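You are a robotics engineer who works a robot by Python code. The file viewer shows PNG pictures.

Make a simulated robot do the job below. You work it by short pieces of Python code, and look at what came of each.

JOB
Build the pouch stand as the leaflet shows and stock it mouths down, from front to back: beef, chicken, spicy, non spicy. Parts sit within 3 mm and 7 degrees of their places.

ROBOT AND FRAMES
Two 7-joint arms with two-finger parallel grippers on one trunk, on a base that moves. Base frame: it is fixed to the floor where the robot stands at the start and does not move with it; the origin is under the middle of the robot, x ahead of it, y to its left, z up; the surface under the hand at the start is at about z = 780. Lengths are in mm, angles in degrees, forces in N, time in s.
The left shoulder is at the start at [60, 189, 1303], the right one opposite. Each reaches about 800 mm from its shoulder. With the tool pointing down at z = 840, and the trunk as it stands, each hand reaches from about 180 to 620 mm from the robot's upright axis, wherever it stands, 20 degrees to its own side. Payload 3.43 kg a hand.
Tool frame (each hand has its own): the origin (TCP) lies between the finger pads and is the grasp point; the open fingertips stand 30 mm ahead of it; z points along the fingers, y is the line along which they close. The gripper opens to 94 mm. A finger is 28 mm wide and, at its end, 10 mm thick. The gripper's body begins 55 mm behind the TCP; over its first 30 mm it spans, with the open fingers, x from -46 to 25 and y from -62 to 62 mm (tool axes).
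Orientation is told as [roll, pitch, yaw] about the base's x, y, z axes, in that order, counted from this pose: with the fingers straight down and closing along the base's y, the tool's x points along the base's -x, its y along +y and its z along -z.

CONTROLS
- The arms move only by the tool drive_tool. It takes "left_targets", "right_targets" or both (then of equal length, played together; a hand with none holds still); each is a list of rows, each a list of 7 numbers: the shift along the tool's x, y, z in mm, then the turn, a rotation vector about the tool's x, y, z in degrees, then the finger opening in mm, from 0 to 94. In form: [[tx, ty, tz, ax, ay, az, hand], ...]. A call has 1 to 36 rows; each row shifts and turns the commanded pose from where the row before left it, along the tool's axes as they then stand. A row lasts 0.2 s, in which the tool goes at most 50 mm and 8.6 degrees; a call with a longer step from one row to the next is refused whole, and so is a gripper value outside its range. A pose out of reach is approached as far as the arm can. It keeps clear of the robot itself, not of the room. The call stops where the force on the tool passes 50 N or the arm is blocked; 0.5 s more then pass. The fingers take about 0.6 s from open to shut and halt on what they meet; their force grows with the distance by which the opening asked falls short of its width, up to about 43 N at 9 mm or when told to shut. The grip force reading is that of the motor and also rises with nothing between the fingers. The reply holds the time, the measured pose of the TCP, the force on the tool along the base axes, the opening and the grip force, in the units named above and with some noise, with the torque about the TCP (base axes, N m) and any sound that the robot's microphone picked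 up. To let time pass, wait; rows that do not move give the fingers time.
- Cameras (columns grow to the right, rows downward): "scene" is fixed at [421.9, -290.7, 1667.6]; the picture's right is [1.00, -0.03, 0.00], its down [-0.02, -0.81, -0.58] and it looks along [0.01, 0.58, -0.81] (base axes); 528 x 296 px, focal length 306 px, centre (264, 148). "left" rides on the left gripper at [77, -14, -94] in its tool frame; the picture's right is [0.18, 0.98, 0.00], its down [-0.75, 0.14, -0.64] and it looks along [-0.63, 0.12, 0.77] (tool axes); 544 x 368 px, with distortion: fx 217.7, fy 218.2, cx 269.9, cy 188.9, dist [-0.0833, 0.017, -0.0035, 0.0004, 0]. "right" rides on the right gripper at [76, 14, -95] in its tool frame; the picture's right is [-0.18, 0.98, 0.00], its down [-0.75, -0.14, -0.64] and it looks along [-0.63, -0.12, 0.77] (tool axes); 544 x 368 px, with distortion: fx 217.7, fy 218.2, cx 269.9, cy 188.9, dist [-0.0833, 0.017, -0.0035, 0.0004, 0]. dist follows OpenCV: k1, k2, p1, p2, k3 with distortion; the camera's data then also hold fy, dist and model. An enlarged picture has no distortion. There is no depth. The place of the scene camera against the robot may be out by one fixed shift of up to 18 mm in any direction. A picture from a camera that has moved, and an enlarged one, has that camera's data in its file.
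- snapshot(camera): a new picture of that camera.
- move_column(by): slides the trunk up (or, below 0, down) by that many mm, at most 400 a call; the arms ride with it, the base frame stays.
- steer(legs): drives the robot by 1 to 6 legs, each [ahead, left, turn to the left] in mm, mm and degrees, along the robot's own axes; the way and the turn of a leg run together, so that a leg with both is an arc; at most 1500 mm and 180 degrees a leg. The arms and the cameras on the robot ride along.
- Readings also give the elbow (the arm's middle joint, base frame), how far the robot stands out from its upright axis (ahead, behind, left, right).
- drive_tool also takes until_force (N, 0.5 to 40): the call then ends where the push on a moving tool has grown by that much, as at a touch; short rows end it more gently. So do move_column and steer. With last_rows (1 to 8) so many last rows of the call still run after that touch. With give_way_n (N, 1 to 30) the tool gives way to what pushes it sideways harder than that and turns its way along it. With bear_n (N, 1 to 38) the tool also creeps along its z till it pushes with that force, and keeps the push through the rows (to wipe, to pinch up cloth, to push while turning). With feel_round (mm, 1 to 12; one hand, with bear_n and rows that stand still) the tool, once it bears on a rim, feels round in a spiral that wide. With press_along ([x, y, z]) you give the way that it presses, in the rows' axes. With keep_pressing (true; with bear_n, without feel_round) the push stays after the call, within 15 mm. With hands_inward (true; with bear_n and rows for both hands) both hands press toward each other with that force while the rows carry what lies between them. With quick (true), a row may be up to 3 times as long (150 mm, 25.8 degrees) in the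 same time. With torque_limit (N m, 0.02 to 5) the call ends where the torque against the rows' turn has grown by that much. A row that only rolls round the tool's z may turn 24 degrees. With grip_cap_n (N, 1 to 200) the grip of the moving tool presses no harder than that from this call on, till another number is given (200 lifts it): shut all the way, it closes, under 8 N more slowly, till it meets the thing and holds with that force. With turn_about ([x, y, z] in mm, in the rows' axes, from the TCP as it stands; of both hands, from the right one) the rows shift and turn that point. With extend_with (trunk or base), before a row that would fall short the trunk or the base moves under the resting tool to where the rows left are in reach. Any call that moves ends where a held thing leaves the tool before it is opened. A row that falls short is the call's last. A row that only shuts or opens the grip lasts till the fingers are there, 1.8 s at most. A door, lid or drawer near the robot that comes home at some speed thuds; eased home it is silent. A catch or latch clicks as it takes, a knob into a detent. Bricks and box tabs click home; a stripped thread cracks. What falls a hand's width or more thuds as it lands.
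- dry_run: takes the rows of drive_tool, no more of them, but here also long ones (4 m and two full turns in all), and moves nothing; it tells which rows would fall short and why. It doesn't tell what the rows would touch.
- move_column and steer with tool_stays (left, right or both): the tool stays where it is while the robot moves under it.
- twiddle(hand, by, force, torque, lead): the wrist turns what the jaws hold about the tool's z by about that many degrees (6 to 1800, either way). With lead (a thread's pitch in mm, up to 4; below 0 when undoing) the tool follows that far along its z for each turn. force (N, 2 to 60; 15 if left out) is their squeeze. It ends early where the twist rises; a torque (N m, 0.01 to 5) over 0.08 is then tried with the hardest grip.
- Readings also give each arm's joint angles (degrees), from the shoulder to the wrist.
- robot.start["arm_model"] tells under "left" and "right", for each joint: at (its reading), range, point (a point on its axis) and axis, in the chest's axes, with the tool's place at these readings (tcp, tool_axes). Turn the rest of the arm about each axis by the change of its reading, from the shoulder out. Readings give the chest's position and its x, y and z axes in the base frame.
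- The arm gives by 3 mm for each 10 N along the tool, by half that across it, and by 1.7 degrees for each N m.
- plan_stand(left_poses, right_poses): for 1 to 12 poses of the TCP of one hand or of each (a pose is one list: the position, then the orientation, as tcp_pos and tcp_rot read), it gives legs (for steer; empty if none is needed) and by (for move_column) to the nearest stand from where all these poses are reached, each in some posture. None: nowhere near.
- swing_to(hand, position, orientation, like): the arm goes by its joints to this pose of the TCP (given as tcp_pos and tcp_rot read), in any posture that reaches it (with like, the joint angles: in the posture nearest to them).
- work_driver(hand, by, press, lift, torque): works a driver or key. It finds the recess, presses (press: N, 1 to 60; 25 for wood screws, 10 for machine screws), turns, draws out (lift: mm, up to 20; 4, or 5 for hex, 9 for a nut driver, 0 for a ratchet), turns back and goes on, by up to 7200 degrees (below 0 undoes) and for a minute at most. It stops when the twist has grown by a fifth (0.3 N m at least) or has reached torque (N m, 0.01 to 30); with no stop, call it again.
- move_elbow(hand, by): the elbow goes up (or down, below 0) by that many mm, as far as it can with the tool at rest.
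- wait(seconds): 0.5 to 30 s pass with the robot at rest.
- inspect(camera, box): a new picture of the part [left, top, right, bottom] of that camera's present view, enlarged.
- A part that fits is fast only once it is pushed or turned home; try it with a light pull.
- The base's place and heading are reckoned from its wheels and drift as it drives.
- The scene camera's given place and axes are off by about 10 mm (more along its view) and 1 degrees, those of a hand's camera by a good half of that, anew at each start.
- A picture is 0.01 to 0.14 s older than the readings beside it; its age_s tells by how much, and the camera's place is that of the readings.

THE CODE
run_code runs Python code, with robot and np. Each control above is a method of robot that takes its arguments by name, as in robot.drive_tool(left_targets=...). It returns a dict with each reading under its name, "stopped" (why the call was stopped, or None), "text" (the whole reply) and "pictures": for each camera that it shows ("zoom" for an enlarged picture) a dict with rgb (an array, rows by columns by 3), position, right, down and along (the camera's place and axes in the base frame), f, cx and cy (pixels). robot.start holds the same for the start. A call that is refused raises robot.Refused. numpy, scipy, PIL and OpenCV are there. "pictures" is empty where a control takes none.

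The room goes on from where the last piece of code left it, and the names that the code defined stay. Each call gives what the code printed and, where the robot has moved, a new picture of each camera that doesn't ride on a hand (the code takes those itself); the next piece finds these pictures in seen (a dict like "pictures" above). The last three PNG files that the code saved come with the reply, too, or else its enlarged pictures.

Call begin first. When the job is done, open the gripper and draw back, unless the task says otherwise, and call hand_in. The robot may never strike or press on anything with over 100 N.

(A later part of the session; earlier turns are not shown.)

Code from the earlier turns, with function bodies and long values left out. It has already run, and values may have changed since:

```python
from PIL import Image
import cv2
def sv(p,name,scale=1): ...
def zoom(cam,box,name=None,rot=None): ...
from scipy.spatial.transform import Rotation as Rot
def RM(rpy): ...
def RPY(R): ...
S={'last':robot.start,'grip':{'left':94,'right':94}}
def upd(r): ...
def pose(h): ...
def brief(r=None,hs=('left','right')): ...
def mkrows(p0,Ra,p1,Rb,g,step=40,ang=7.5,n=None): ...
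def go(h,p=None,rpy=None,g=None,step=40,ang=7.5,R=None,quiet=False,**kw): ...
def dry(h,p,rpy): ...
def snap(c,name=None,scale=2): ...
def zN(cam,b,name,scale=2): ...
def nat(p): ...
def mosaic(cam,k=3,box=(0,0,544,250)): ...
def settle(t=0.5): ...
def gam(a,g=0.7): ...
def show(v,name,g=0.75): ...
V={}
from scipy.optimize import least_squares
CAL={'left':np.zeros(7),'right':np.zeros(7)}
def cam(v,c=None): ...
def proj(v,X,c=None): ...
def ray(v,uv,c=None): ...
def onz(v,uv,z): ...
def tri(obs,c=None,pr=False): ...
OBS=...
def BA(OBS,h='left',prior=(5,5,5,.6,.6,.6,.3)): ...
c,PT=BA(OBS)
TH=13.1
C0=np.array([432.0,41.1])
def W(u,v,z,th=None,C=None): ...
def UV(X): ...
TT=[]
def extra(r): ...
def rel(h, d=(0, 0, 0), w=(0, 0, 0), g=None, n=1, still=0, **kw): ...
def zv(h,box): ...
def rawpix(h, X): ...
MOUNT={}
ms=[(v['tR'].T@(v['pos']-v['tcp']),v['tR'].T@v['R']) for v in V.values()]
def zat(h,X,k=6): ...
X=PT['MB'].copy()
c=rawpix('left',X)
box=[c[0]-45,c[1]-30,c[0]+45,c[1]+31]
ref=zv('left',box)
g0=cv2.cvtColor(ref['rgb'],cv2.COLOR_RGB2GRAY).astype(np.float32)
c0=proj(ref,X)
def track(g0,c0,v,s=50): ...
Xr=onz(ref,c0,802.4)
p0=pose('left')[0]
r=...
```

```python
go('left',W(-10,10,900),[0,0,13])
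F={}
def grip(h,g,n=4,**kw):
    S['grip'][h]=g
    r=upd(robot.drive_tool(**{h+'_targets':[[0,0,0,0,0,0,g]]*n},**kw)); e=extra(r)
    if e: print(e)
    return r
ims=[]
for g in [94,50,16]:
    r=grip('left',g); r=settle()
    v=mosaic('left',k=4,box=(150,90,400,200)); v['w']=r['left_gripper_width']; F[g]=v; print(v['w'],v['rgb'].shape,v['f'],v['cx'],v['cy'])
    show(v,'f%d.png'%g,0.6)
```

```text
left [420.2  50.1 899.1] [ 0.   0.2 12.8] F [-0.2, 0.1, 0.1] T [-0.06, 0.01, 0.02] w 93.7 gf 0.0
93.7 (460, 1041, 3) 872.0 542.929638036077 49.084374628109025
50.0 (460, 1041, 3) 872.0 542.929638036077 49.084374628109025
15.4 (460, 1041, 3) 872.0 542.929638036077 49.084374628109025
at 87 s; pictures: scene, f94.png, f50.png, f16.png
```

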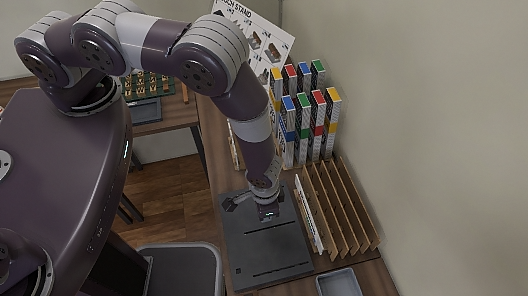

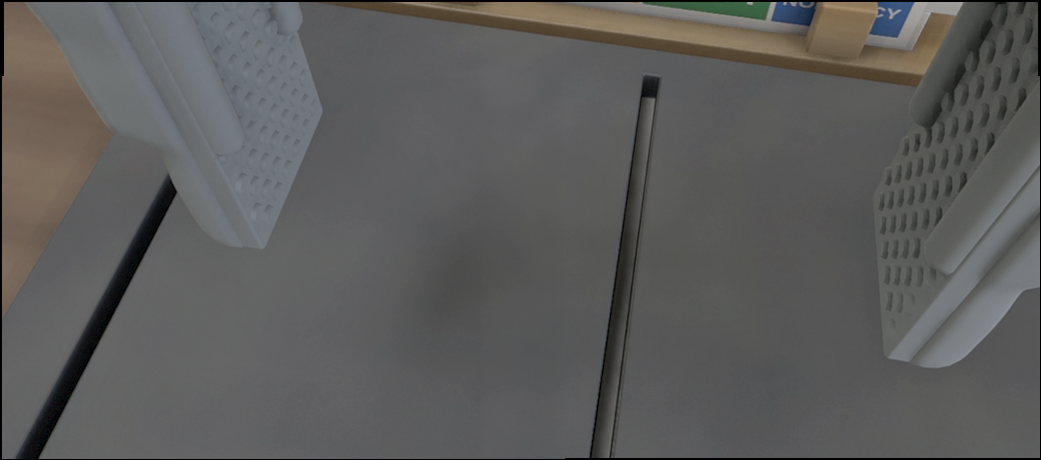

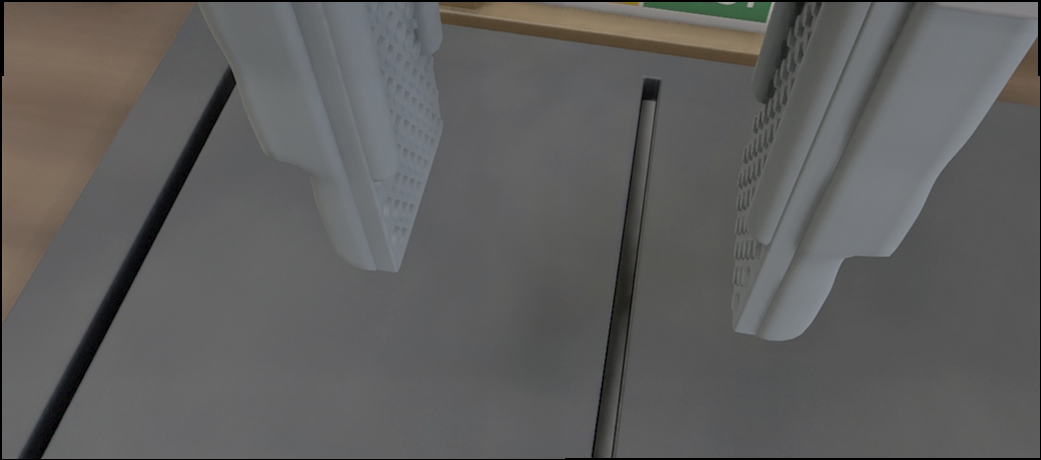

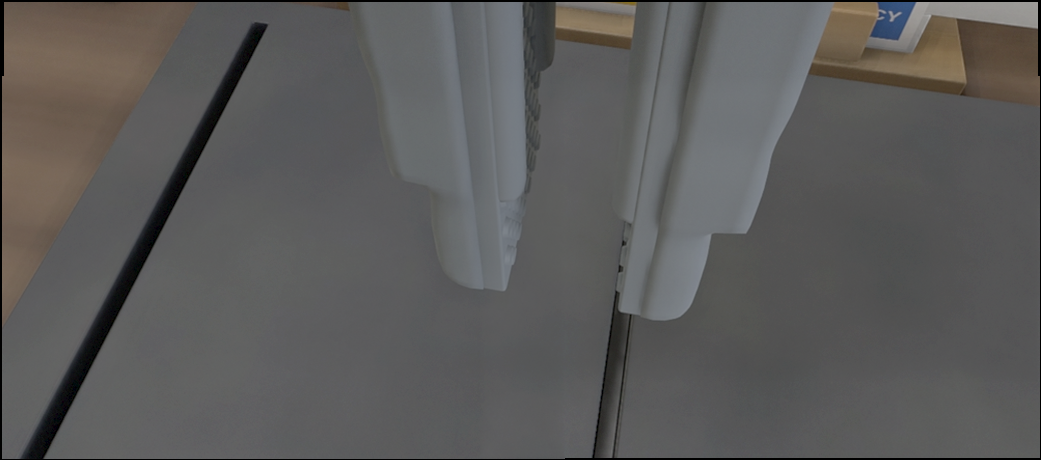

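```python
def Ex(w): return Rot.from_rotvec(np.radians(w)).as_matrix()
vs=list(V.values())+[F[94],ref]
NOM={'left':(np.array([77.,-14.3,-94.]),Rot.from_matrix([v['tR'].T@v['R'] for v in vs]).mean().as_matrix())}
print(NOM)
def fuse(v):
    t,Rm=NOM[v['cam']]
    R1=v['R']@Rm.T; R=Rot.from_matrix([R1,v['tR']]).mean().as_matrix()
    v['fR']=R; v['fp']=0.5*(v['tcp']+v['pos']-R@t); v.setdefault('corr',np.zeros(6)); return v
def tool(v,corr=None):
    if 'fp' not in v: fuse(v)
    d=v['corr'] if corr is None else corr
    return v['fp']+d[:3],Ex(d[3:])@v['fR']
def mount(h,c=None):
    c=CAL[h] if c is None else c
    t,Rm=NOM[h]; return t+c[:3],Ex(c[3:6])@Rm
def cam(v,c=None,corr=None):
    c=CAL[v['cam']] if c is None else c
    p,R=tool(v,corr); t,Rm=mount(v['cam'],c)
    return p+R@t,R@Rm,v['f']*(1+c[6]/100)
def proj(v,X,c=None,corr=None):
    p,R,f=cam(v,c,corr); Y=(np.asarray(X,float)-p)@R
    return np.stack([v['cx']+f*Y[...,0]/Y[...,2],v['cy']+f*Y[...,1]/Y[...,2]],-1)
def projT(v,X,c=None):
    c=CAL[v['cam']] if c is None else c
    t,Rm=mount(v['cam'],c); f=v['f']*(1+c[6]/100); Y=(np.asarray(X,float)-t)@Rm
    return np.stack([v['cx']+f*Y[...,0]/Y[...,2],v['cy']+f*Y[...,1]/Y[...,2]],-1)
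def rayT(v,uv):
    c=CAL[v['cam']]; t,Rm=mount(v['cam']); f=v['f']*(1+c[6]/100)
    d=Rm@np.array([(uv[0]-v['cx'])/f,(uv[1]-v['cy'])/f,1]); return t,d/np.linalg.norm(d)
FO=[(94,1,1,(263,248)),(50,1,1,(397,271)),(16,1,1,(505,290)),(94,1,-1,(888,358)),(50,1,-1,(735,331)),(16,1,-1,(621,311)),(94,-1,1,(322,110)),(50,-1,1,(443,127)),(94,-1,-1,(874,200))]
def platepts(q):
    cx,cy,th,z,sl,sv,hu,hv,uf,ub,pv=q
    w=lambda u,v:W(u,v,z,th,(cx,cy))
    return dict(LF=w(-sl,sv),LB=w(sl,sv),MF=w(-sl,0),MB=w(sl,0),RF=w(-sl,-sv),RB=w(sl,-sv),HL=w(hu,hv),HR=w(hu,-hv),cFL=w(uf,pv),cFR=w(uf,-pv),cBL=w(ub,pv),cBR=w(ub,-pv))
keys=['b0','b1','b2','b3','b4','b5']
def res(x):
    c=x[:7];q=x[7:18];a,d,zt=x[18:21];cr=x[21:].reshape(-1,6)
    r=[c/np.array([6,6,6,.6,.6,.6,.3]),[(q[3]-802.3)/0.5,(zt-30)/0.5],(cr/np.array([.5,.5,.5,.08,.08,.08])).ravel()]
    P=platepts(q)
    for n in OBS:
        for k,uv in OBS[n]: r.append((proj(V[k],P[n],c,cr[keys.index(k)])-uv)/0.7)
    for g,sx,sy,uv in FO: r.append((projT(F[g],[sx*a,sy*(F[g]['w']/2+d),zt],c)-uv)/1.5)
    return np.concatenate(r)
x0=np.r_[np.zeros(7),432,41,13,802.3,75,117,-108,94,-127,85,137,14,1,30,np.zeros(36)]
s=least_squares(res,x0); cov=np.linalg.inv(s.jac.T@s.jac); sd=np.sqrt(np.diag(cov))
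np.set_printoptions(suppress=True,linewidth=160)
print(np.round(s.x[:21],2)); print(np.round(sd[:21],2)); print(np.round(s.x[21:].reshape(-1,6),2)); print(np.round(s.fun[45:],1), 2*s.cost,len(s.fun)-len(s.x))
```

```text
{'left': (array([ 77. , -14.3, -94. ]), array([[-1.84442802e-01,  7.53464741e-01, -6.31087741e-01],
       [-9.82843242e-01, -1.41473389e-01,  1.18340361e-01],
       [-1.16831805e-04,  6.42087349e-01,  7.66631477e-01]]))}
[  -7.73    6.87   -1.57    0.02   -0.17   -0.02    0.17  431.81   41.42   12.92  802.35   75.13  116.95 -109.08   94.48 -128.55   84.37  139.09   13.57
    1.02   30.13]
[0.43 0.25 0.67 0.07 0.09 0.12 0.21 0.3  0.28 0.12 0.45 0.2  0.31 0.3  0.28 0.38 0.27 0.37 0.11 0.15 0.45]
[[ 0.03 -0.11  0.09 -0.01  0.   -0.01]
 [-0.14  0.34 -0.24  0.01  0.02  0.02]
 [-0.21 -0.08 -0.11  0.01 -0.01 -0.08]
 [ 0.21 -0.15  0.11  0.01  0.01 -0.06]
 [ 0.12 -0.17 -0.26  0.01  0.    0.04]
 [-0.    0.16  0.36 -0.   -0.02  0.08]]
[-1.   1.3 -0.5 -0.4 -0.3 -0.4  0.4  0.1 -0.6 -0.2 -0.5  1.2 -0.8 -0.   0.1 -0.2  0.4  0.2  0.8 -0.4  0.5 -0.9  0.4 -0.5 -0.6 -0.1  0.9  0.4  0.1 -0.4  0.1
  1.1 -0.8 -0.3  0.3  0.7 -0.1 -0.7 -0.2  0.2  0.2 -0.6 -0.4  0.5 -0.3  0.7  0.7  0.3 -0.9  1.1  0.5 -1.1 -1.2  0.2 -0.7  0.4  0.5 -0.4  1.9 -1.2 -0.5  0.7
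  1.3 -1.8 -0.1 -0.   3.6 -0.5 -0.2  0.8 -0.6 -0.6  0.1 -0.6 -0.4 -0.1  0.4  0.3 -0.5  0.4  0.1  0.3 -1.3 -0.2  0.3  0.3 -0.9  1.5  1.7 -1.5] 67.12692956356598 78
at 87 s; pictures: none, as the robot has not moved
```

```python
CAL['left']=s.x[:7].copy(); Q=s.x[7:18].copy(); TH=Q[2]; C0=Q[:2].copy(); ZP=Q[3]
for k,cr in zip(keys,s.x[21:].reshape(-1,6)): V[k]['corr']=cr
def rawpix(h,X):
    p,R=pose(h); t,Rm=mount(h); Y=(np.asarray(X,float)-(p+R@t))@(R@Rm)
    x,y=-Y[:2]/Y[2]; r2=x*x+y*y; k=1-0.0833*r2+0.017*r2*r2
    return np.array([269.9+217.7*x*k,188.9+218.2*y*k])
def M(name,h='left',k=3,box=(110,0,440,230),png=None):
    settle(); V[name]=mosaic(h,k,box)
    if png: show(V[name],png)
    return V[name]
go('left',W(-10,10,960),[0,0,13],g=94,quiet=True)
go('left',[365,290,960],[0,0,13]); M('c0',png='a.png')
go('left',[365,290,960],[0,0,100]); M('c1',png='b.png')
print(S['last']['left_elbow'],S['last']['left_joint angles'])
```

```text
left [364.4 288.1 959.5] [ 0.  0. 13.] F [0.5, -0.7, -0.2] T [-0.03, 0.01, 0.01] w 93.7 gf 0.0
left [365.3 290.1 959.8] [  0.2  -0.1 100.3] F [0.3, -0.4, -0.4] T [-0.04, -0.01, 0.01] w 93.7 gf 0.0
[336.4, 279.7, 1436.9] [18.4, 55.7, 6.3, 118.1, 36.2, 0.0, 45.6]
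at 94 s; pictures: scene, a.png, b.png
```

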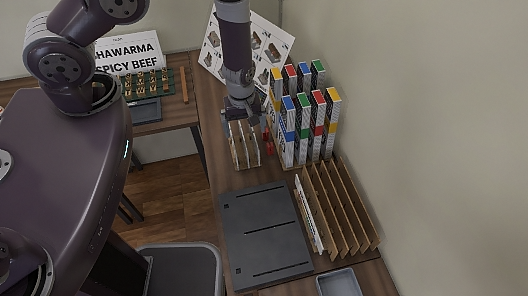

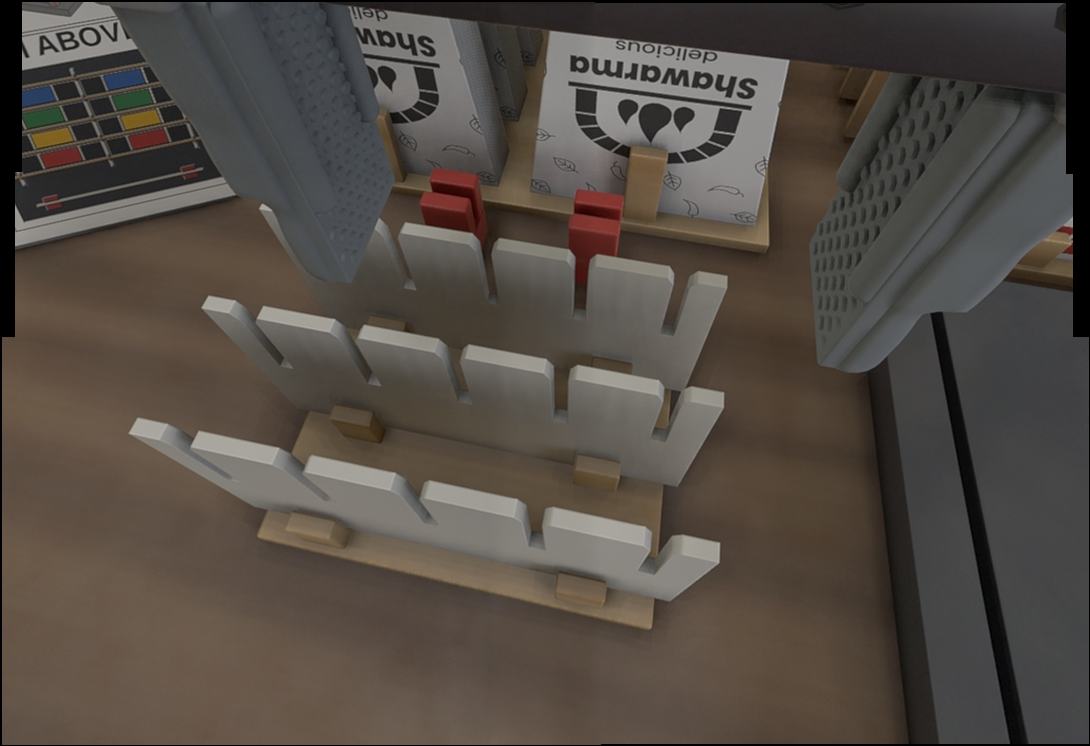

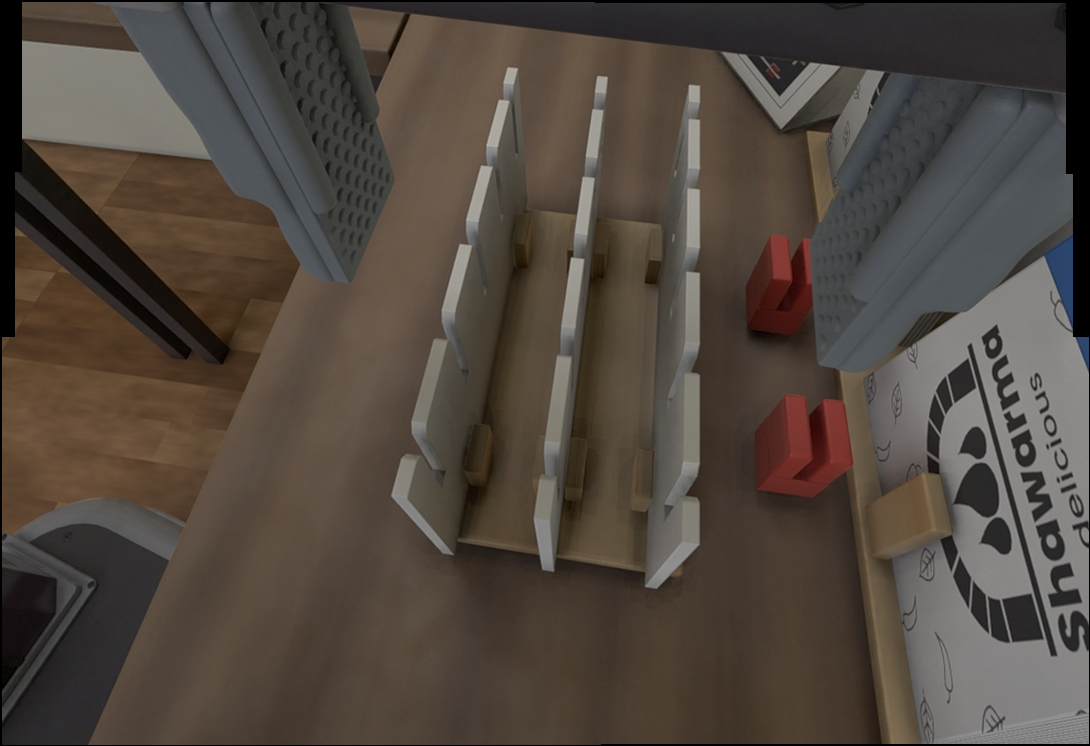

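```python
def T2(name,*obs):
    X=tri(list(obs)); print(name,np.round(X,1),'UV',np.round(UV(X),1),'res',[np.round(proj(V[k],X)-uv,1).tolist() for k,uv in obs]); return X
T2('A tr f',('c0',(719,561)),('c1',(392,495)));T2('A tr b',('c0',(719,542)),('c1',(408,498)))
T2('A tl f',('c0',(130,434)),('c1',(508,68)));T2('A tl b',('c0',(140,419)),('c1',(518,69)))
T2('A br f',('c0',(670,601)),('c1',(442,553)))
T2('B tr f',('c0',(724,408)),('c1',(534,517)));T2('B tr b',('c0',(724,393)),('c1',(551,519)))
T2('B tl f',('c0',(203,307)),('c1',(597,77)));T2('B tl b',('c0',(209,296)),('c1',(607,78)))
T2('B br f',('c0',(677,487)),('c1',(542,570)))
T2('C tr f',('c0',(726,287)),('c1',(682,541)));T2('C tr b',('c0',(727,275)),('c1',(699,544)))
T2('C br f',('c0',(683,390)),('c1',(645,586)))
T2('post R front-right',('c0',(619,233)),('c1',(789,455)));T2('post R front-left',('c0',(569,228)),('c1',(785,395)))
T2('post R back-right',('c0',(623,196)),('c1',(852,463)));
p=zat('left',[365,290,850],5); show(p,'a.png')
```

```text
A tr f [334.6 241.5 878.9] UV [-50.1 216.7 878.9] res [[-0.2, -0.2], [-0.2, 0.2]]
A tr b [338.3 242.3 878.2] UV [-46.2 216.7 878.2] res [[-0.2, -0.2], [-0.2, 0.1]]
A tl f [301.2 386.9 878. ] UV [-50.1 366.  878. ] res [[-0.2, -0.3], [-0.2, 0.2]]
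A tl b [305.  387.6 878.1] UV [-46.2 365.7 878.1] res [[-0.5, -0.8], [-0.4, 0.5]]
A br f [334.3 241.3 790.4] UV [-50.4 216.6 790.4] res [[0.0, 0.1], [0.0, -0.0]]
B tr f [368.2 249.1 878.8] UV [-15.5 216.6 878.8] res [[-0.6, -0.7], [-0.7, 0.7]]
B tr b [372.1 250.1 878.6] UV [-11.5 216.7 878.6] res [[-0.8, -0.9], [-0.9, 0.9]]
B tl f [335.4 393.9 878.9] UV [-15.2 365.2 878.9] res [[0.4, 0.7], [0.4, -0.5]]
B tl b [338.9 395.4 878.2] UV [-11.4 365.8 878.2] res [[0.3, 0.5], [0.3, -0.4]]
B br f [368.2 249.1 789. ] UV [-15.6 216.6 789. ] res [[0.1, 0.2], [0.1, -0.2]]
C tr f [402.3 257.  878.6] UV [ 19.4 216.7 878.6] res [[0.3, 0.3], [0.3, -0.4]]
C tr b [406.1 257.7 878.9] UV [ 23.3 216.6 878.9] res [[0.2, 0.3], [0.3, -0.4]]
C br f [402.2 257.1 790.2] UV [ 19.4 216.8 790.2] res [[0.4, 0.4], [0.4, -0.5]]
post R front-right [431.4 298.6 838.1] UV [ 57.1 250.7 838.1] res [[0.2, 0.3], [0.3, -0.4]]
post R front-left [428.4 318.3 833.5] UV [ 58.6 270.6 833.5] res [[0.1, 0.1], [0.1, -0.2]]
post R back-right [450.3 303.8 835.3] UV [ 76.7 251.6 835.3] res [[-0.2, -0.2], [-0.2, 0.3]]
at 94 s; pictures: a.png
```

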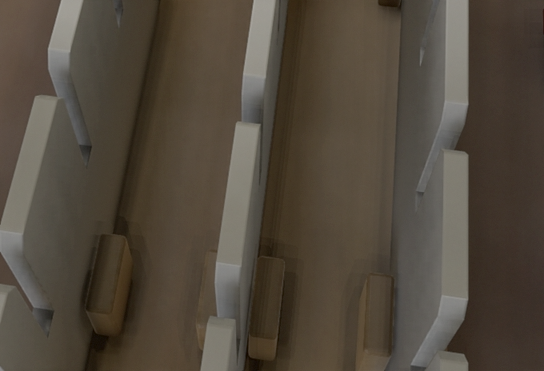

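```python
go('left',[365,290,960],[0,0,13],quiet=True)
go('left',W(-40,130,960),[0,0,13],quiet=True)
go('left',W(-60,110,850),[0,0,13]); settle()
def up(v,name,k=2,g=0.5):
    im=Image.fromarray(gam(v['rgb'],g)); im.resize((im.width*k,im.height*k),Image.BICUBIC).save(name)
V['s0']=zat('left',W(-75,117,ZP),6); up(V['s0'],'a.png')
V['s1']=zat('left',W(-109,94.5,ZP),6); up(V['s1'],'b.png')
go('left',W(60,0,900),[0,0,100]); go('left',W(60,0,870),[0,0,100]); settle()
V['s2']=zat('left',W(70,0,ZP),6); up(V['s2'],'c.png')
```

```text
left [347.8 133.  849.1] [-0.2 -0.1 13.1] F [-0.6, 0.1, 0.4] T [-0.01, -0.01, 0.02] w 93.7 gf 0.1
left [491.4  54.8 898.6] [ -0.1  -0.1 100.2] F [-0.1, -0.3, 0.5] T [-0.02, 0.01, -0.01] w 93.7 gf 0.0
left [491.4  54.1 883.6] [ -0.4  -0.3 100.2] F [-0.5, 0.5, 3.5] T [0.01, -0.07, 0.07] w 93.7 gf 0.1
STOPPED: stopped in row 1 (left hand): the force on the tool passed its limit at 74 N (the readings are from after the stop); the commanded pose is now the measured one
['stops so far: 1, the hardest at 74 N']
at 104 s; hardest force stop 74 N; pictures: scene, a.png, b.png, c.png
```

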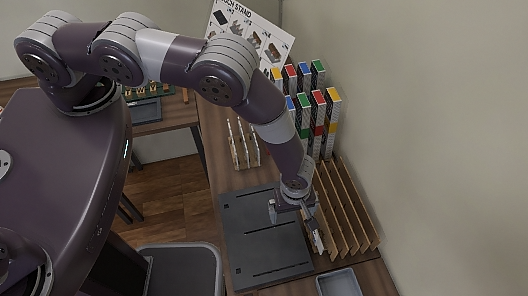

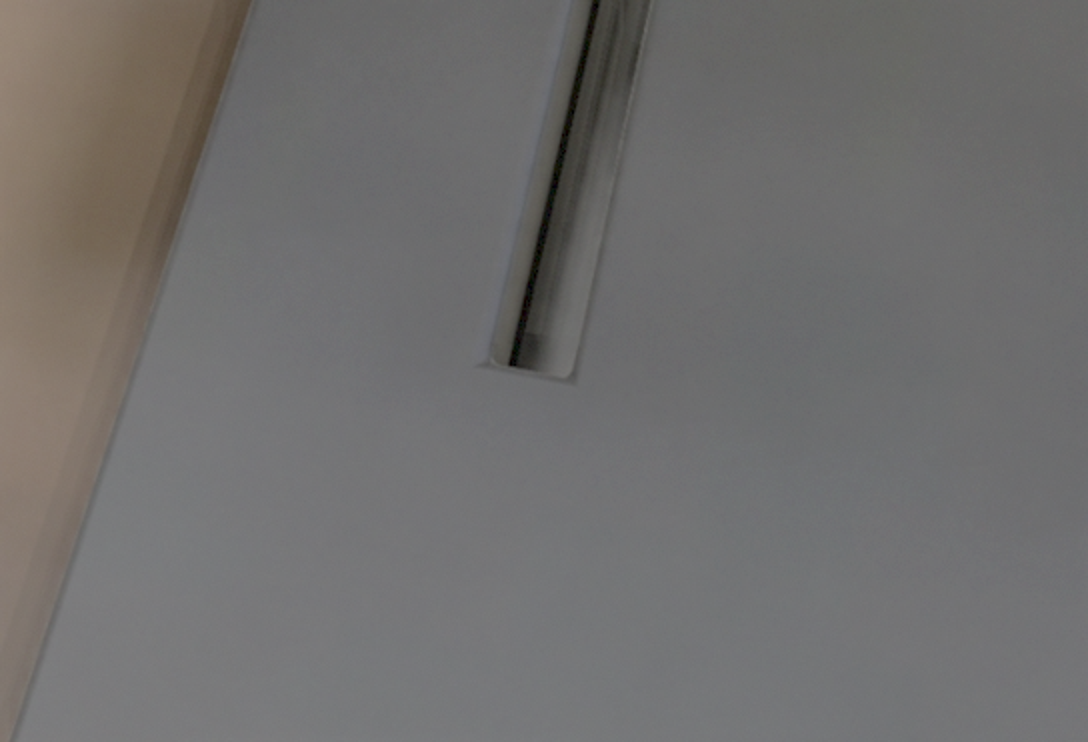

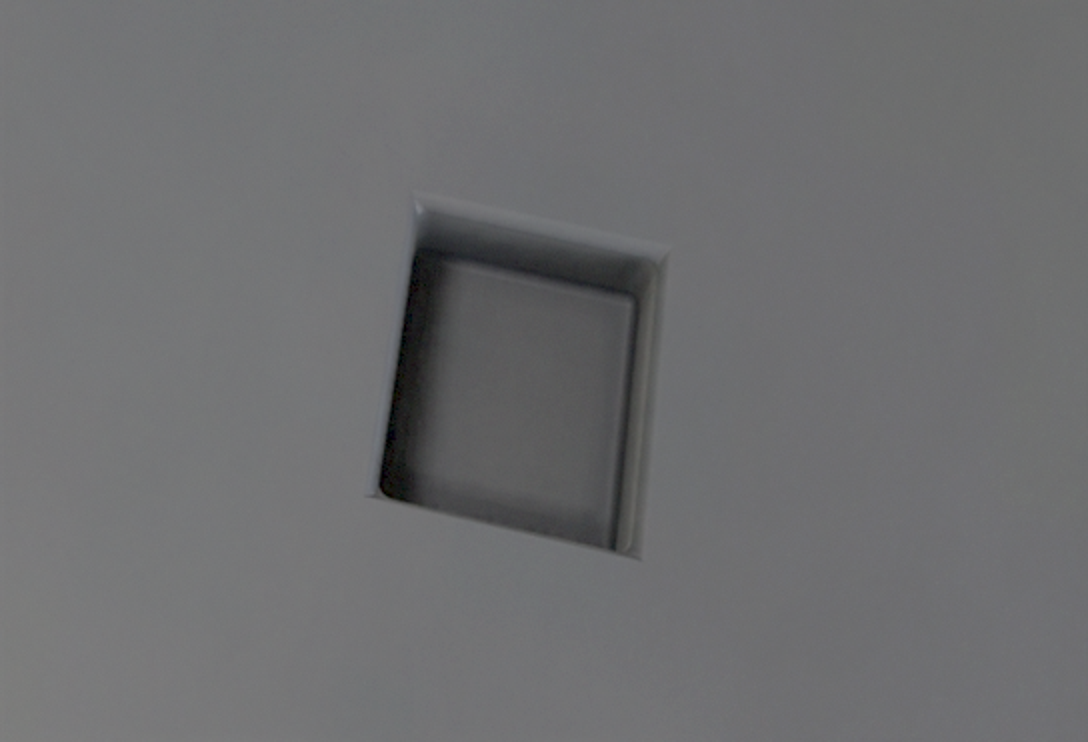

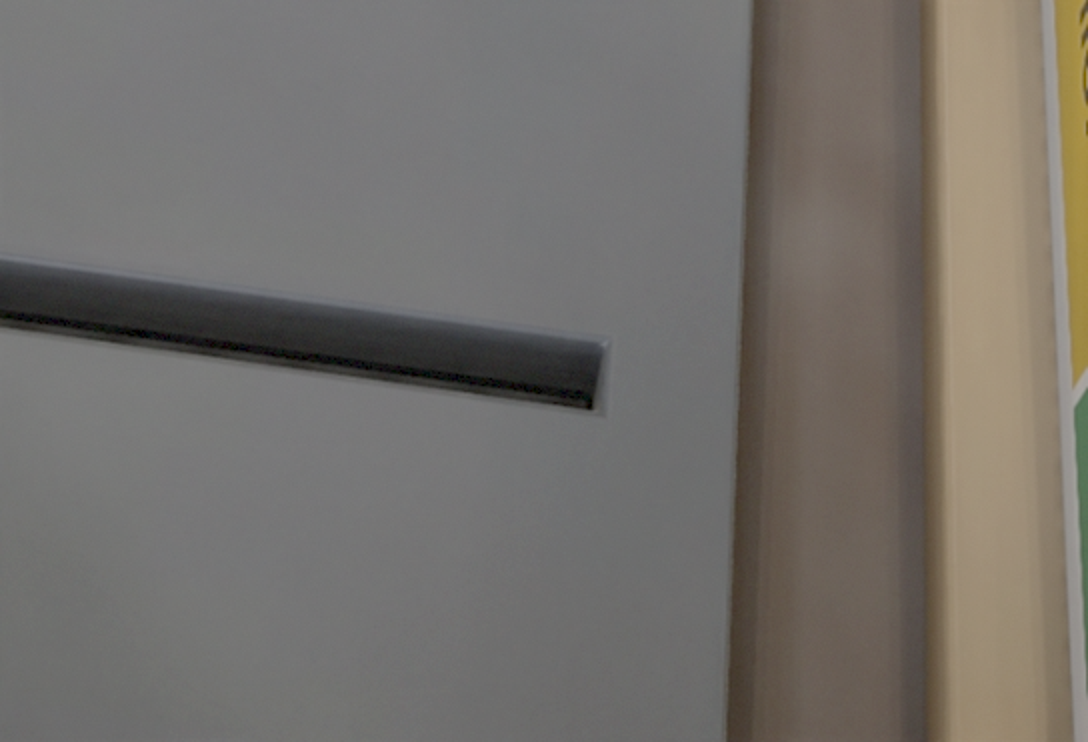

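```python
p,R=pose('left')
go('left',p+[0,0,70],R=R,step=20)
go('left',W(40,0,980),[0,0,13])
M('d0',png='a.png',box=(60,0,490,240))
go('left',W(120,0,1000),[0,0,100],until_force=8)
M('d1',png='b.png',box=(60,0,490,240))
for k,uvs in [('s0',[(478,368),(577,385),(492,362),(570,375)]),('s1',[(415,195),(672,250),(642,560),(366,497),(420,208),(660,262),(630,550),(380,490)]),('s2',[(610,340),(605,417),(603,345),(594,410)])]:
    print(k,[np.round(UV(onz(V[k],np.array(u)/2,ZP))[:2],1).tolist() for u in uvs])
```

```text
left [491.7  56.6 952.9] [ -0.3  -0.2 100.1] F [0.2, 0.1, -0.6] T [-0.01, 0.02, 0.01] w 93.7 gf 0.1
['stops so far: 1, the hardest at 74 N']
left [471.7  48.5 982.4] [-0.1  0.2 12.8] F [-0.2, 0.6, 0.3] T [-0.01, 0.01, 0.02] w 93.7 gf 0.1
['stops so far: 1, the hardest at 74 N']
left [548.4  69.  998.4] [  0.2  -0.1 100. ] F [-1.0, -0.9, -0.4] T [0.02, 0.01, 0.02] w 93.7 gf 0.0
['stops so far: 1, the hardest at 74 N']
s0 [[-75.2, 120.3], [-75.1, 114.6], [-74.7, 119.6], [-74.6, 115.1]]
s1 [[-102.0, 101.7], [-102.0, 88.1], [-115.6, 88.2], [-115.6, 101.9], [-102.6, 101.4], [-102.7, 88.6], [-115.3, 88.8], [-115.2, 101.2]]
s2 [[75.6, 1.9], [75.7, -3.6], [75.2, 1.5], [74.9, -3.2]]
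at 113 s; pictures: scene, a.png, b.png
```

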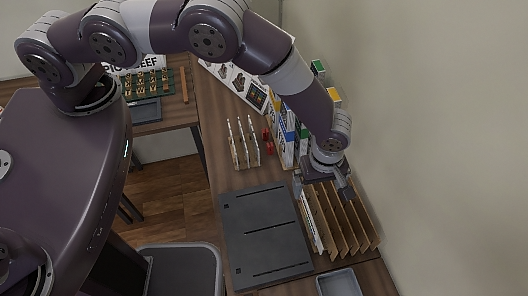

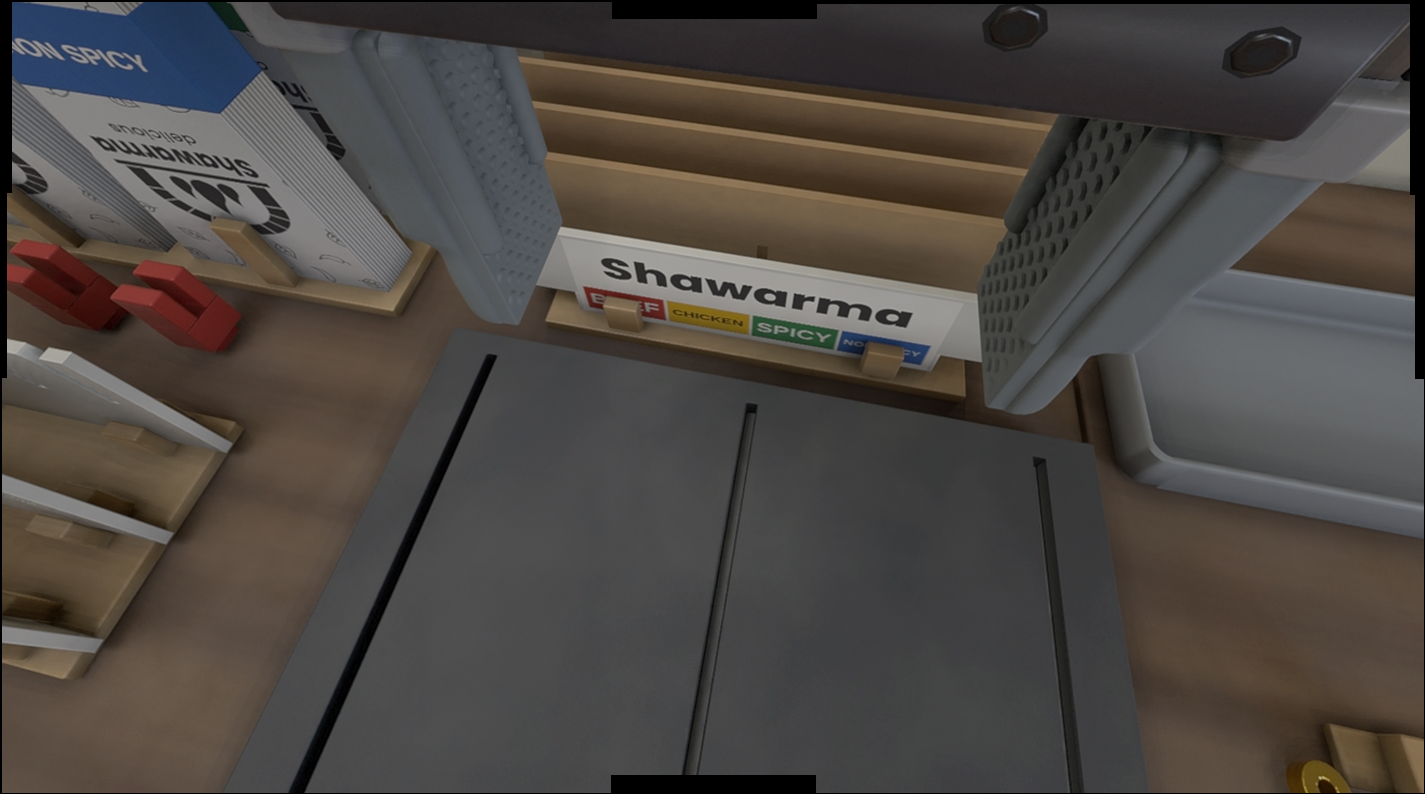

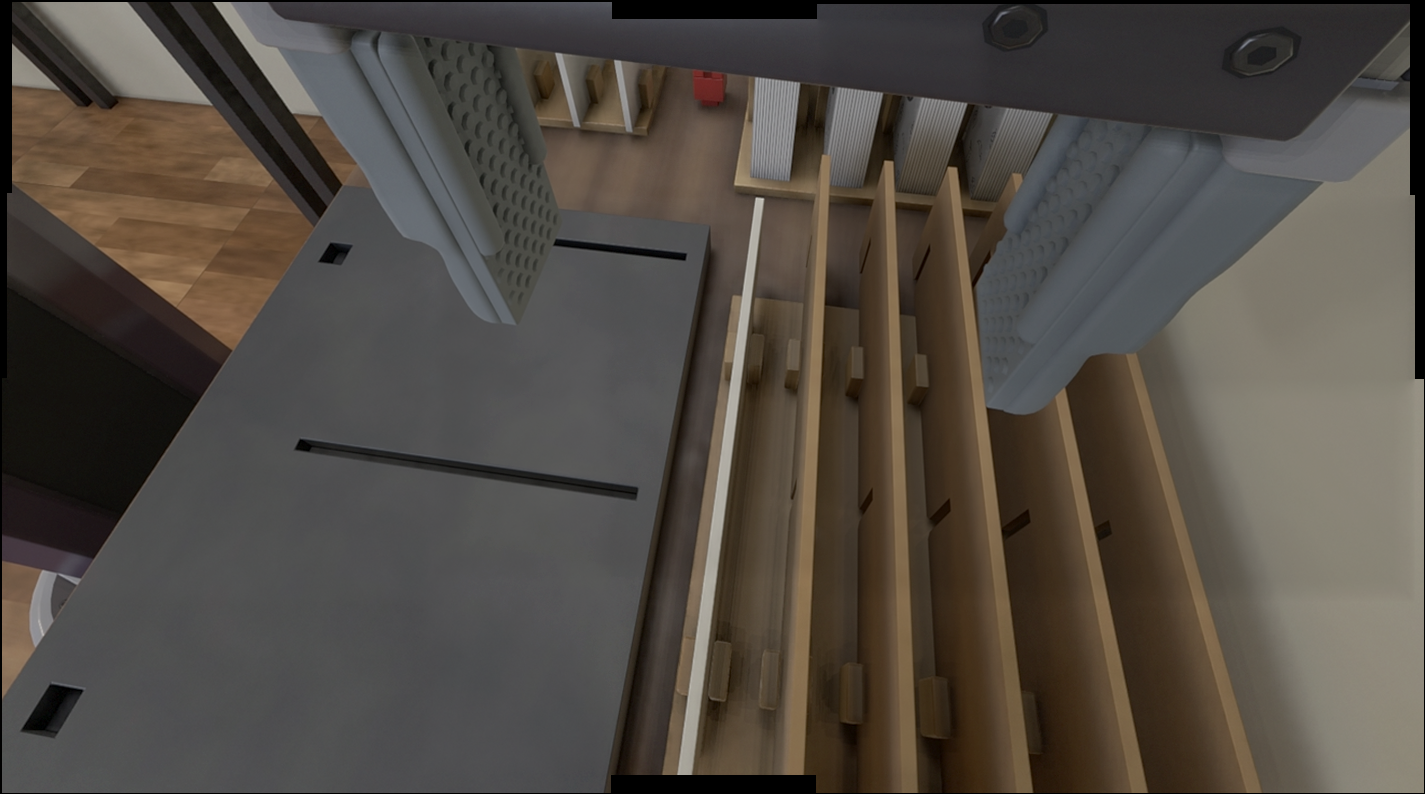

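```python
def extra(r):
    keys=('t:','left_','right_','trunk travel','robot x','stands out','chest ','left joints allow','right joints allow','stopped in','stops so far: 1,')
    return [l for l in r['text'].split('\n') if l.strip() and not l.startswith(keys)]
T2('b1 L',('d1',(821,155)),('b5',(655,481)));T2('b2 L',('d1',(885,161)),('b5',(651,436)));T2('b3 L',('d1',(947,167)),('b5',(648,397)));T2('b4 L',('d1',(1014,173)),('b5',(645,360)))
T2('b5 R',('b2',(467,184)),('b5',(1006,194)));T2('b4 R',('b2',(518,191)),('b5',(1025,217)))
T2('sign L',('d1',(755,198)),('b5',(709,521)),('b0',(785,194)))
for uv in [(1088,359),(1087,403),(1043,424),(1043,437),(736,559),(795,546)]:
    p,d=ray(V['b5'],uv); n=W(1,0,0)-W(0,0,0); X=p+d*((W(114,0,0)-p)@n)/(d@n); print(uv,np.round(UV(X),1))
print('finger profile')
for uv in [(621,311),(690,305),(712,234),(747,233),(772,155),(800,100),(830,5)]:
    t,d=rayT(F[16],uv); print([np.round(t+d*(x-t[0])/d[0],1).tolist() for x in (13.6,0)])
for uv in [(1174,453),(1235,450),(1275,403),(1320,398),(1375,345),(1510,228),(1540,225),(1614,155)]:
    t,d=rayT(V['b0'],uv); print([np.round(t+d*(x-t[0])/d[0],1).tolist() for x in (13.6,0,-13.6)])
print('pouch tops')
go('left',W(60,100,1120),[0,0,60])
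go('left',W(110,260,1140),[0,0,13]); M('p0',png='a.png',box=(60,0,490,240))
go('left',W(170,330,1140),[0,0,100]); M('p1',png='b.png',box=(60,0,490,240))
```

```text
b1 L [536.4 209.2 866.5] UV [139.5 140.2 866.5] res [[1.3, -1.7], [1.7, 0.9]]
b2 L [565.2 216.3 866.1] UV [169.1 140.6 866.1] res [[1.3, -1.6], [1.5, 0.9]]
b3 L [592.7 222.6 866.2] UV [197.4 140.6 866.2] res [[1.4, -1.6], [1.3, 0.9]]
b4 L [621.9 229.4 866.2] UV [227.3 140.7 866.2] res [[1.3, -1.4], [1.1, 0.8]]
b5 R [708.  -26.6 865.7] UV [ 254.  -128.   865.7] res [[-0.2, -0.1], [0.1, 0.1]]
b4 R [678.8 -33.1 866.7] UV [ 224.  -127.9  866.7] res [[-0.6, -0.3], [0.2, 0.4]]
sign L [513.2 182.5 854.4] UV [110.8 119.3 854.4] res [[0.9, -0.2], [0.3, 3.0], [1.0, -1.7]]
(1088, 359) [ 114.  -110.3  848.8]
(1087, 403) [ 114.  -111.2  799.3]
(1043, 424) [114.  -79.1 797.7]
(1043, 437) [114.  -78.8 781.4]
(736, 559) [114.  122.6 800.9]
(795, 546) [114.   90.9 785.3]
finger profile
[[13.6, -9.0, 30.0], [0.0, -9.4, 60.7]]
[[13.6, -18.5, 23.9], [0.0, -21.3, 53.1]]
[[13.6, -18.6, 2.8], [0.0, -21.3, 26.8]]
[[13.6, -22.6, 1.1], [0.0, -26.3, 24.7]]
[[13.6, -22.2, -16.2], [0.0, -25.8, 3.2]]
[[13.6, -22.9, -26.2], [0.0, -26.7, -9.3]]
[[13.6, -22.5, -39.9], [0.0, -26.1, -26.3]]
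[[13.6, -48.0, 30.1], [0.0, -57.9, 60.8], [-13.6, -67.8, 91.5]]
[[13.6, -57.2, 24.1], [0.0, -69.3, 53.3], [-13.6, -81.5, 82.5]]
[[13.6, -56.3, 4.3], [0.0, -68.2, 28.8], [-13.6, -80.1, 53.2]]
[[13.6, -61.4, 0.5], [0.0, -74.6, 23.9], [-13.6, -87.8, 47.4]]
[[13.6, -61.1, -16.0], [0.0, -74.3, 3.4], [-13.6, -87.4, 22.8]]
[[13.6, -61.9, -41.4], [0.0, -75.2, -28.2], [-13.6, -88.5, -15.0]]
[[13.6, -64.2, -42.4], [0.0, -78.0, -29.4], [-13.6, -91.9, -16.5]]
[[13.6, -63.7, -52.6], [0.0, -77.5, -42.1], [-13.6, -91.2, -31.6]]
pouch tops
left [ 465.6  152.5 1119.8] [-0.3  0.1 60.1] F [0.5, -0.5, -0.1] T [-0.01, -0.01, -0.03] w 93.7 gf 0.0
left [ 482.2  319.8 1140. ] [ 0.   0.3 13.3] F [0.5, -0.6, 0.1] T [0.02, -0.02, -0.01] w 93.7 gf 0.1
left [ 521.7  400.3 1141.5] [-0.5 -0.3 99.8] F [-0.1, 0.2, -0.7] T [-0.01, -0.02, 0.03] w 93.7 gf 0.1
at 121 s; pictures: scene, a.png, b.png
```

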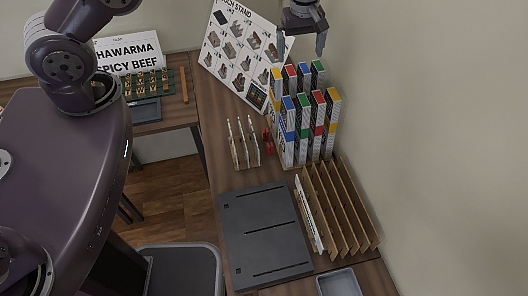

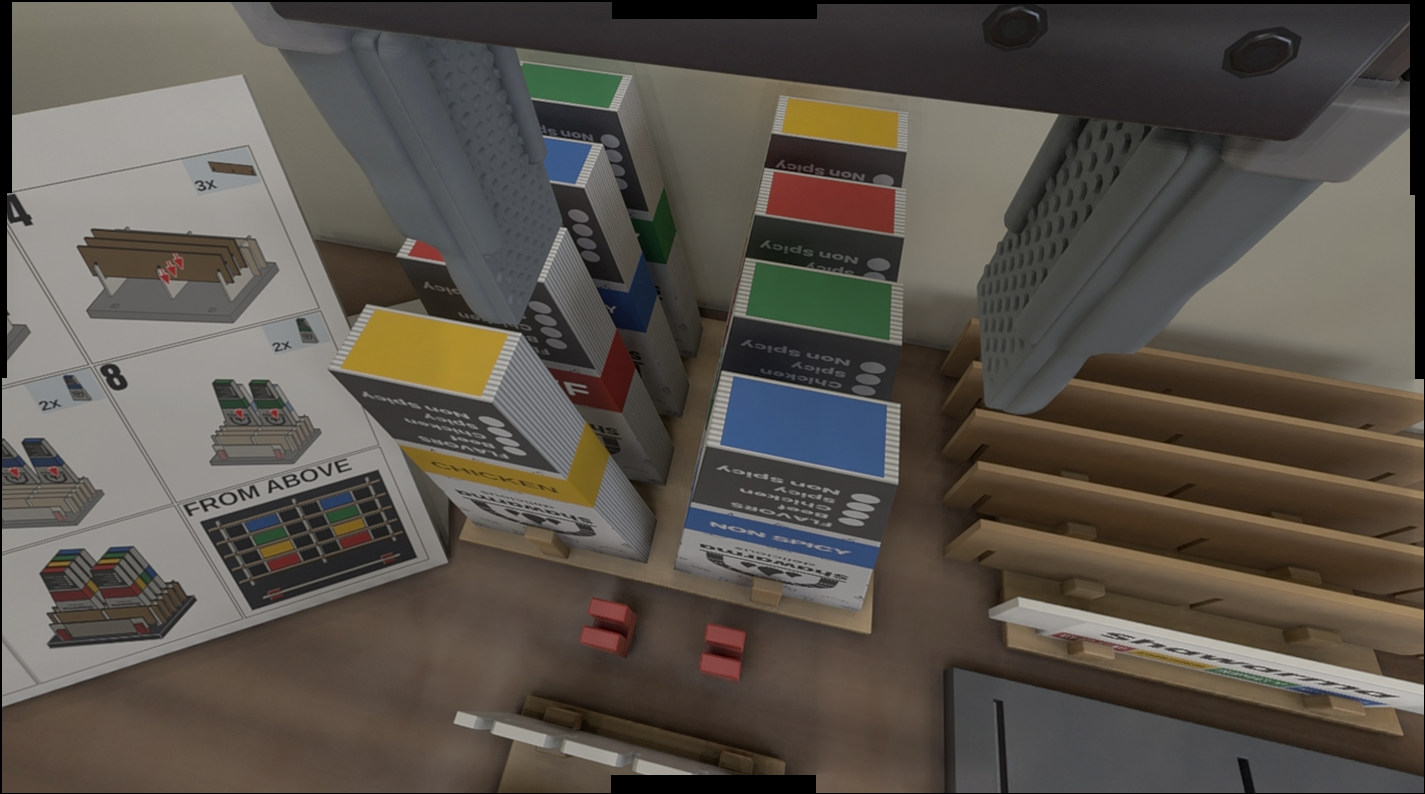

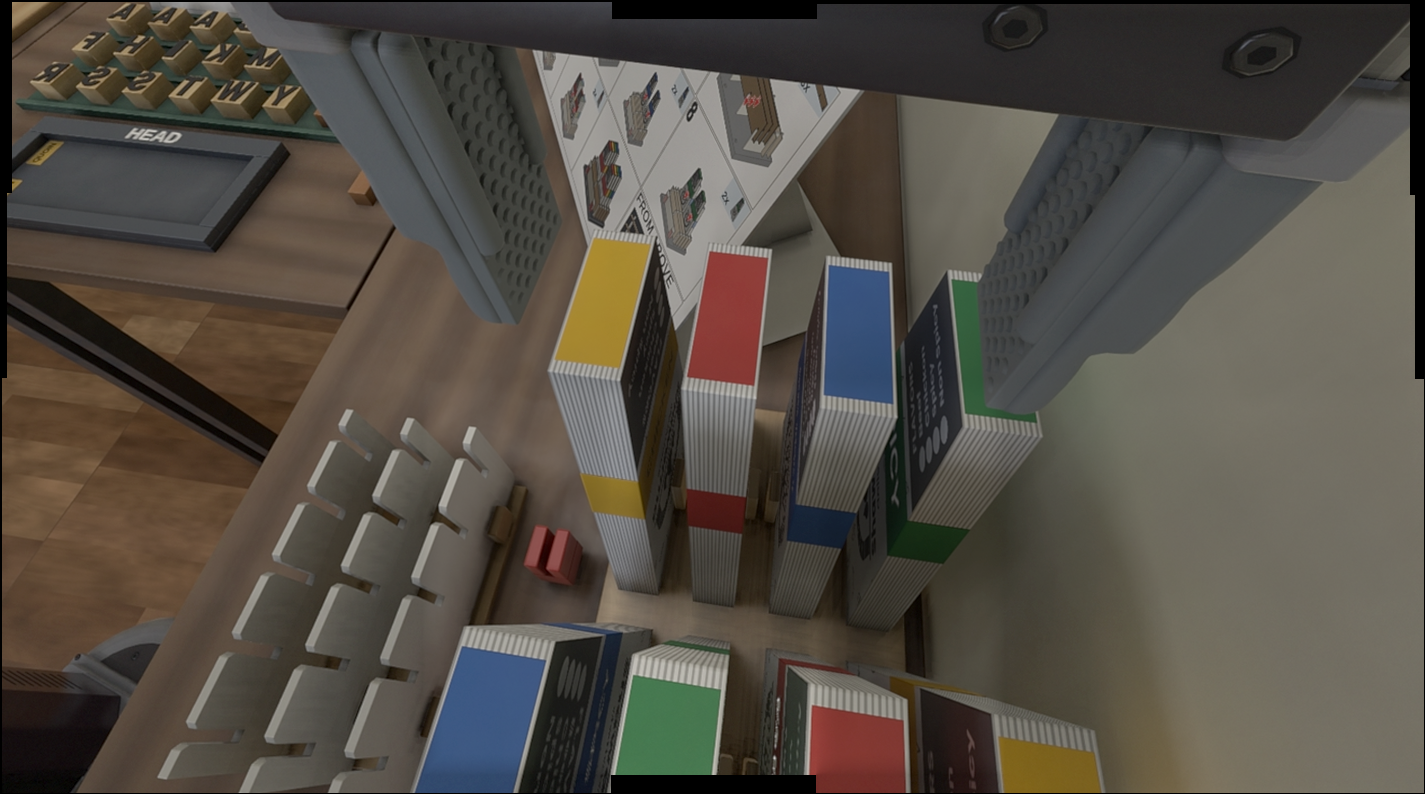

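```python
T2('Lyellow FR',('p0',(498,399)),('p1',(551,371)));T2('Lyellow BR',('p0',(523,331)),('p1',(620,378)));T2('Lyellow FL',('p0',(331,367)),('p1',(593,232)));T2('Lyellow BL',('p0',(367,305)),('p1',(657,237)))
T2('Lred BR',('p0',(566,230)),('p1',(755,394)));T2('Lblue BR',('p0',(601,145)),('p1',(896,416)));T2('Lblue FR',('p0',(583,183)),('p1',(820,405)));T2('Lgreen BR',('p0',(632,76)),('p1',(1042,437)));T2('Lgreen FR',('p0',(617,109)),('p1',(963,426)))
T2('Rblue FL',('p0',(705,446)),('p1',(465,626)));T2('Rblue BL',('p0',(724,373)),('p1',(552,640)));
T2('Rgreen FL',('p0',(733,316)),('p1',(633,654)));T2('Ryellow FL',('p0',(772,131)),('p1',(993,712)));
T2('Lyellow bottom FR',('p0',(648,561)),('p1',(618,590)));T2('Lyellow bottom BR',('p0',(657,521)),('p1',(658,594)))
for uv in [(892,481),(900,404),(677,568),(862,609)]:
    print(np.round(UV(onz(V['p0'],uv,1015 if uv[1]<500 else 787)),1))
print('wall',[np.round(UV(onz(V['p1'],uv,780)),1) for uv in [(897,100),(925,660)]])
```

```text
Lyellow FR [ 458.1  395.3 1033.1] UV [ 104.8  339.1 1033.1] res [[-2.9, -0.8], [-0.5, 3.0]]
Lyellow BR [ 480.3  400.9 1034.3] UV [ 127.6  339.6 1034.3] res [[-1.9, -0.6], [-0.3, 2.2]]
Lyellow FL [ 444.8  449.6 1033.9] UV [ 103.9  394.9 1033.9] res [[0.2, 0.1], [0.0, -0.2]]
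Lyellow BL [ 467.4  457.5 1031.3] UV [ 127.7  397.5 1031.3] res [[-0.2, -0.1], [-0.0, 0.2]]
Lred BR [ 522.2  411.9 1032.1] UV [ 170.9  340.8 1032.1] res [[-2.1, -0.7], [-0.2, 2.7]]
Lblue BR [ 565.5  421.7 1031.7] UV [ 215.4  340.8 1031.7] res [[-0.0, -0.0], [0.0, 0.0]]
Lblue FR [ 542.3  415.2 1035.7] UV [ 191.2  339.6 1035.7] res [[0.2, 0.1], [0.0, -0.2]]
Lgreen BR [ 608.8  431.2 1031.6] UV [ 259.7  340.3 1031.6] res [[0.0, 0.0], [-0.0, -0.0]]
Lgreen FR [ 585.1  425.  1034. ] UV [ 235.2  339.6 1034. ] res [[0.1, 0.0], [-0.0, -0.1]]
Rblue FL [ 471.9  328.8 1032.5] UV [ 103.4  271.2 1032.5] res [[0.4, 0.1], [0.1, -0.5]]
Rblue BL [ 494.7  333.4 1033.2] UV [ 126.6  270.6 1033.2] res [[-1.5, -0.3], [-0.5, 2.4]]
Rgreen FL [ 514.9  338.6 1032.4] UV [ 147.4  271.  1032.4] res [[0.2, 0.0], [0.0, -0.3]]
Ryellow FL [ 601.   358.4 1033.2] UV [ 235.8  271.1 1033.2] res [[-0.2, -0.0], [0.1, 0.5]]
Lyellow bottom FR [463.4 369.6 793.8] UV [104.2 312.8 793.8] res [[0.1, 0.0], [0.0, -0.1]]
Lyellow bottom BR [485.2 376.  788.3] UV [126.9 314.2 788.3] res [[-0.4, -0.1], [-0.1, 0.5]]
[ 109.5  212.6 1015. ]
[ 134.8  210.8 1015. ]
[104.9 295.9 787. ]
[105.5 186.6 787. ]
wall [array([281.4, 766. , 780. ]), array([281. , 304.2, 780. ])]
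at 121 s; pictures: none, as the robot has not moved
```

```python
go('left',W(120,400,1200),[-30,0,100]); M('w0',png='a.png',box=(60,0,490,240))
go('left',W(-120,400,1200),[0,-30,80]); M('w1',png='b.png',box=(60,0,490,240))
```

```text
left [ 459.5  459.5 1200.2] [-30.2   0.2 100. ] F [-1.0, 0.5, 0.7] T [0.03, 0.01, 0.03] w 93.7 gf 0.0
left [ 224.7  402.6 1202.7] [ -0.2 -30.2  80. ] F [-1.0, -0.2, 0.7] T [0.0, 0.0, 0.0] w 93.7 gf 0.1
at 125 s; pictures: scene, a.png, b.png
```

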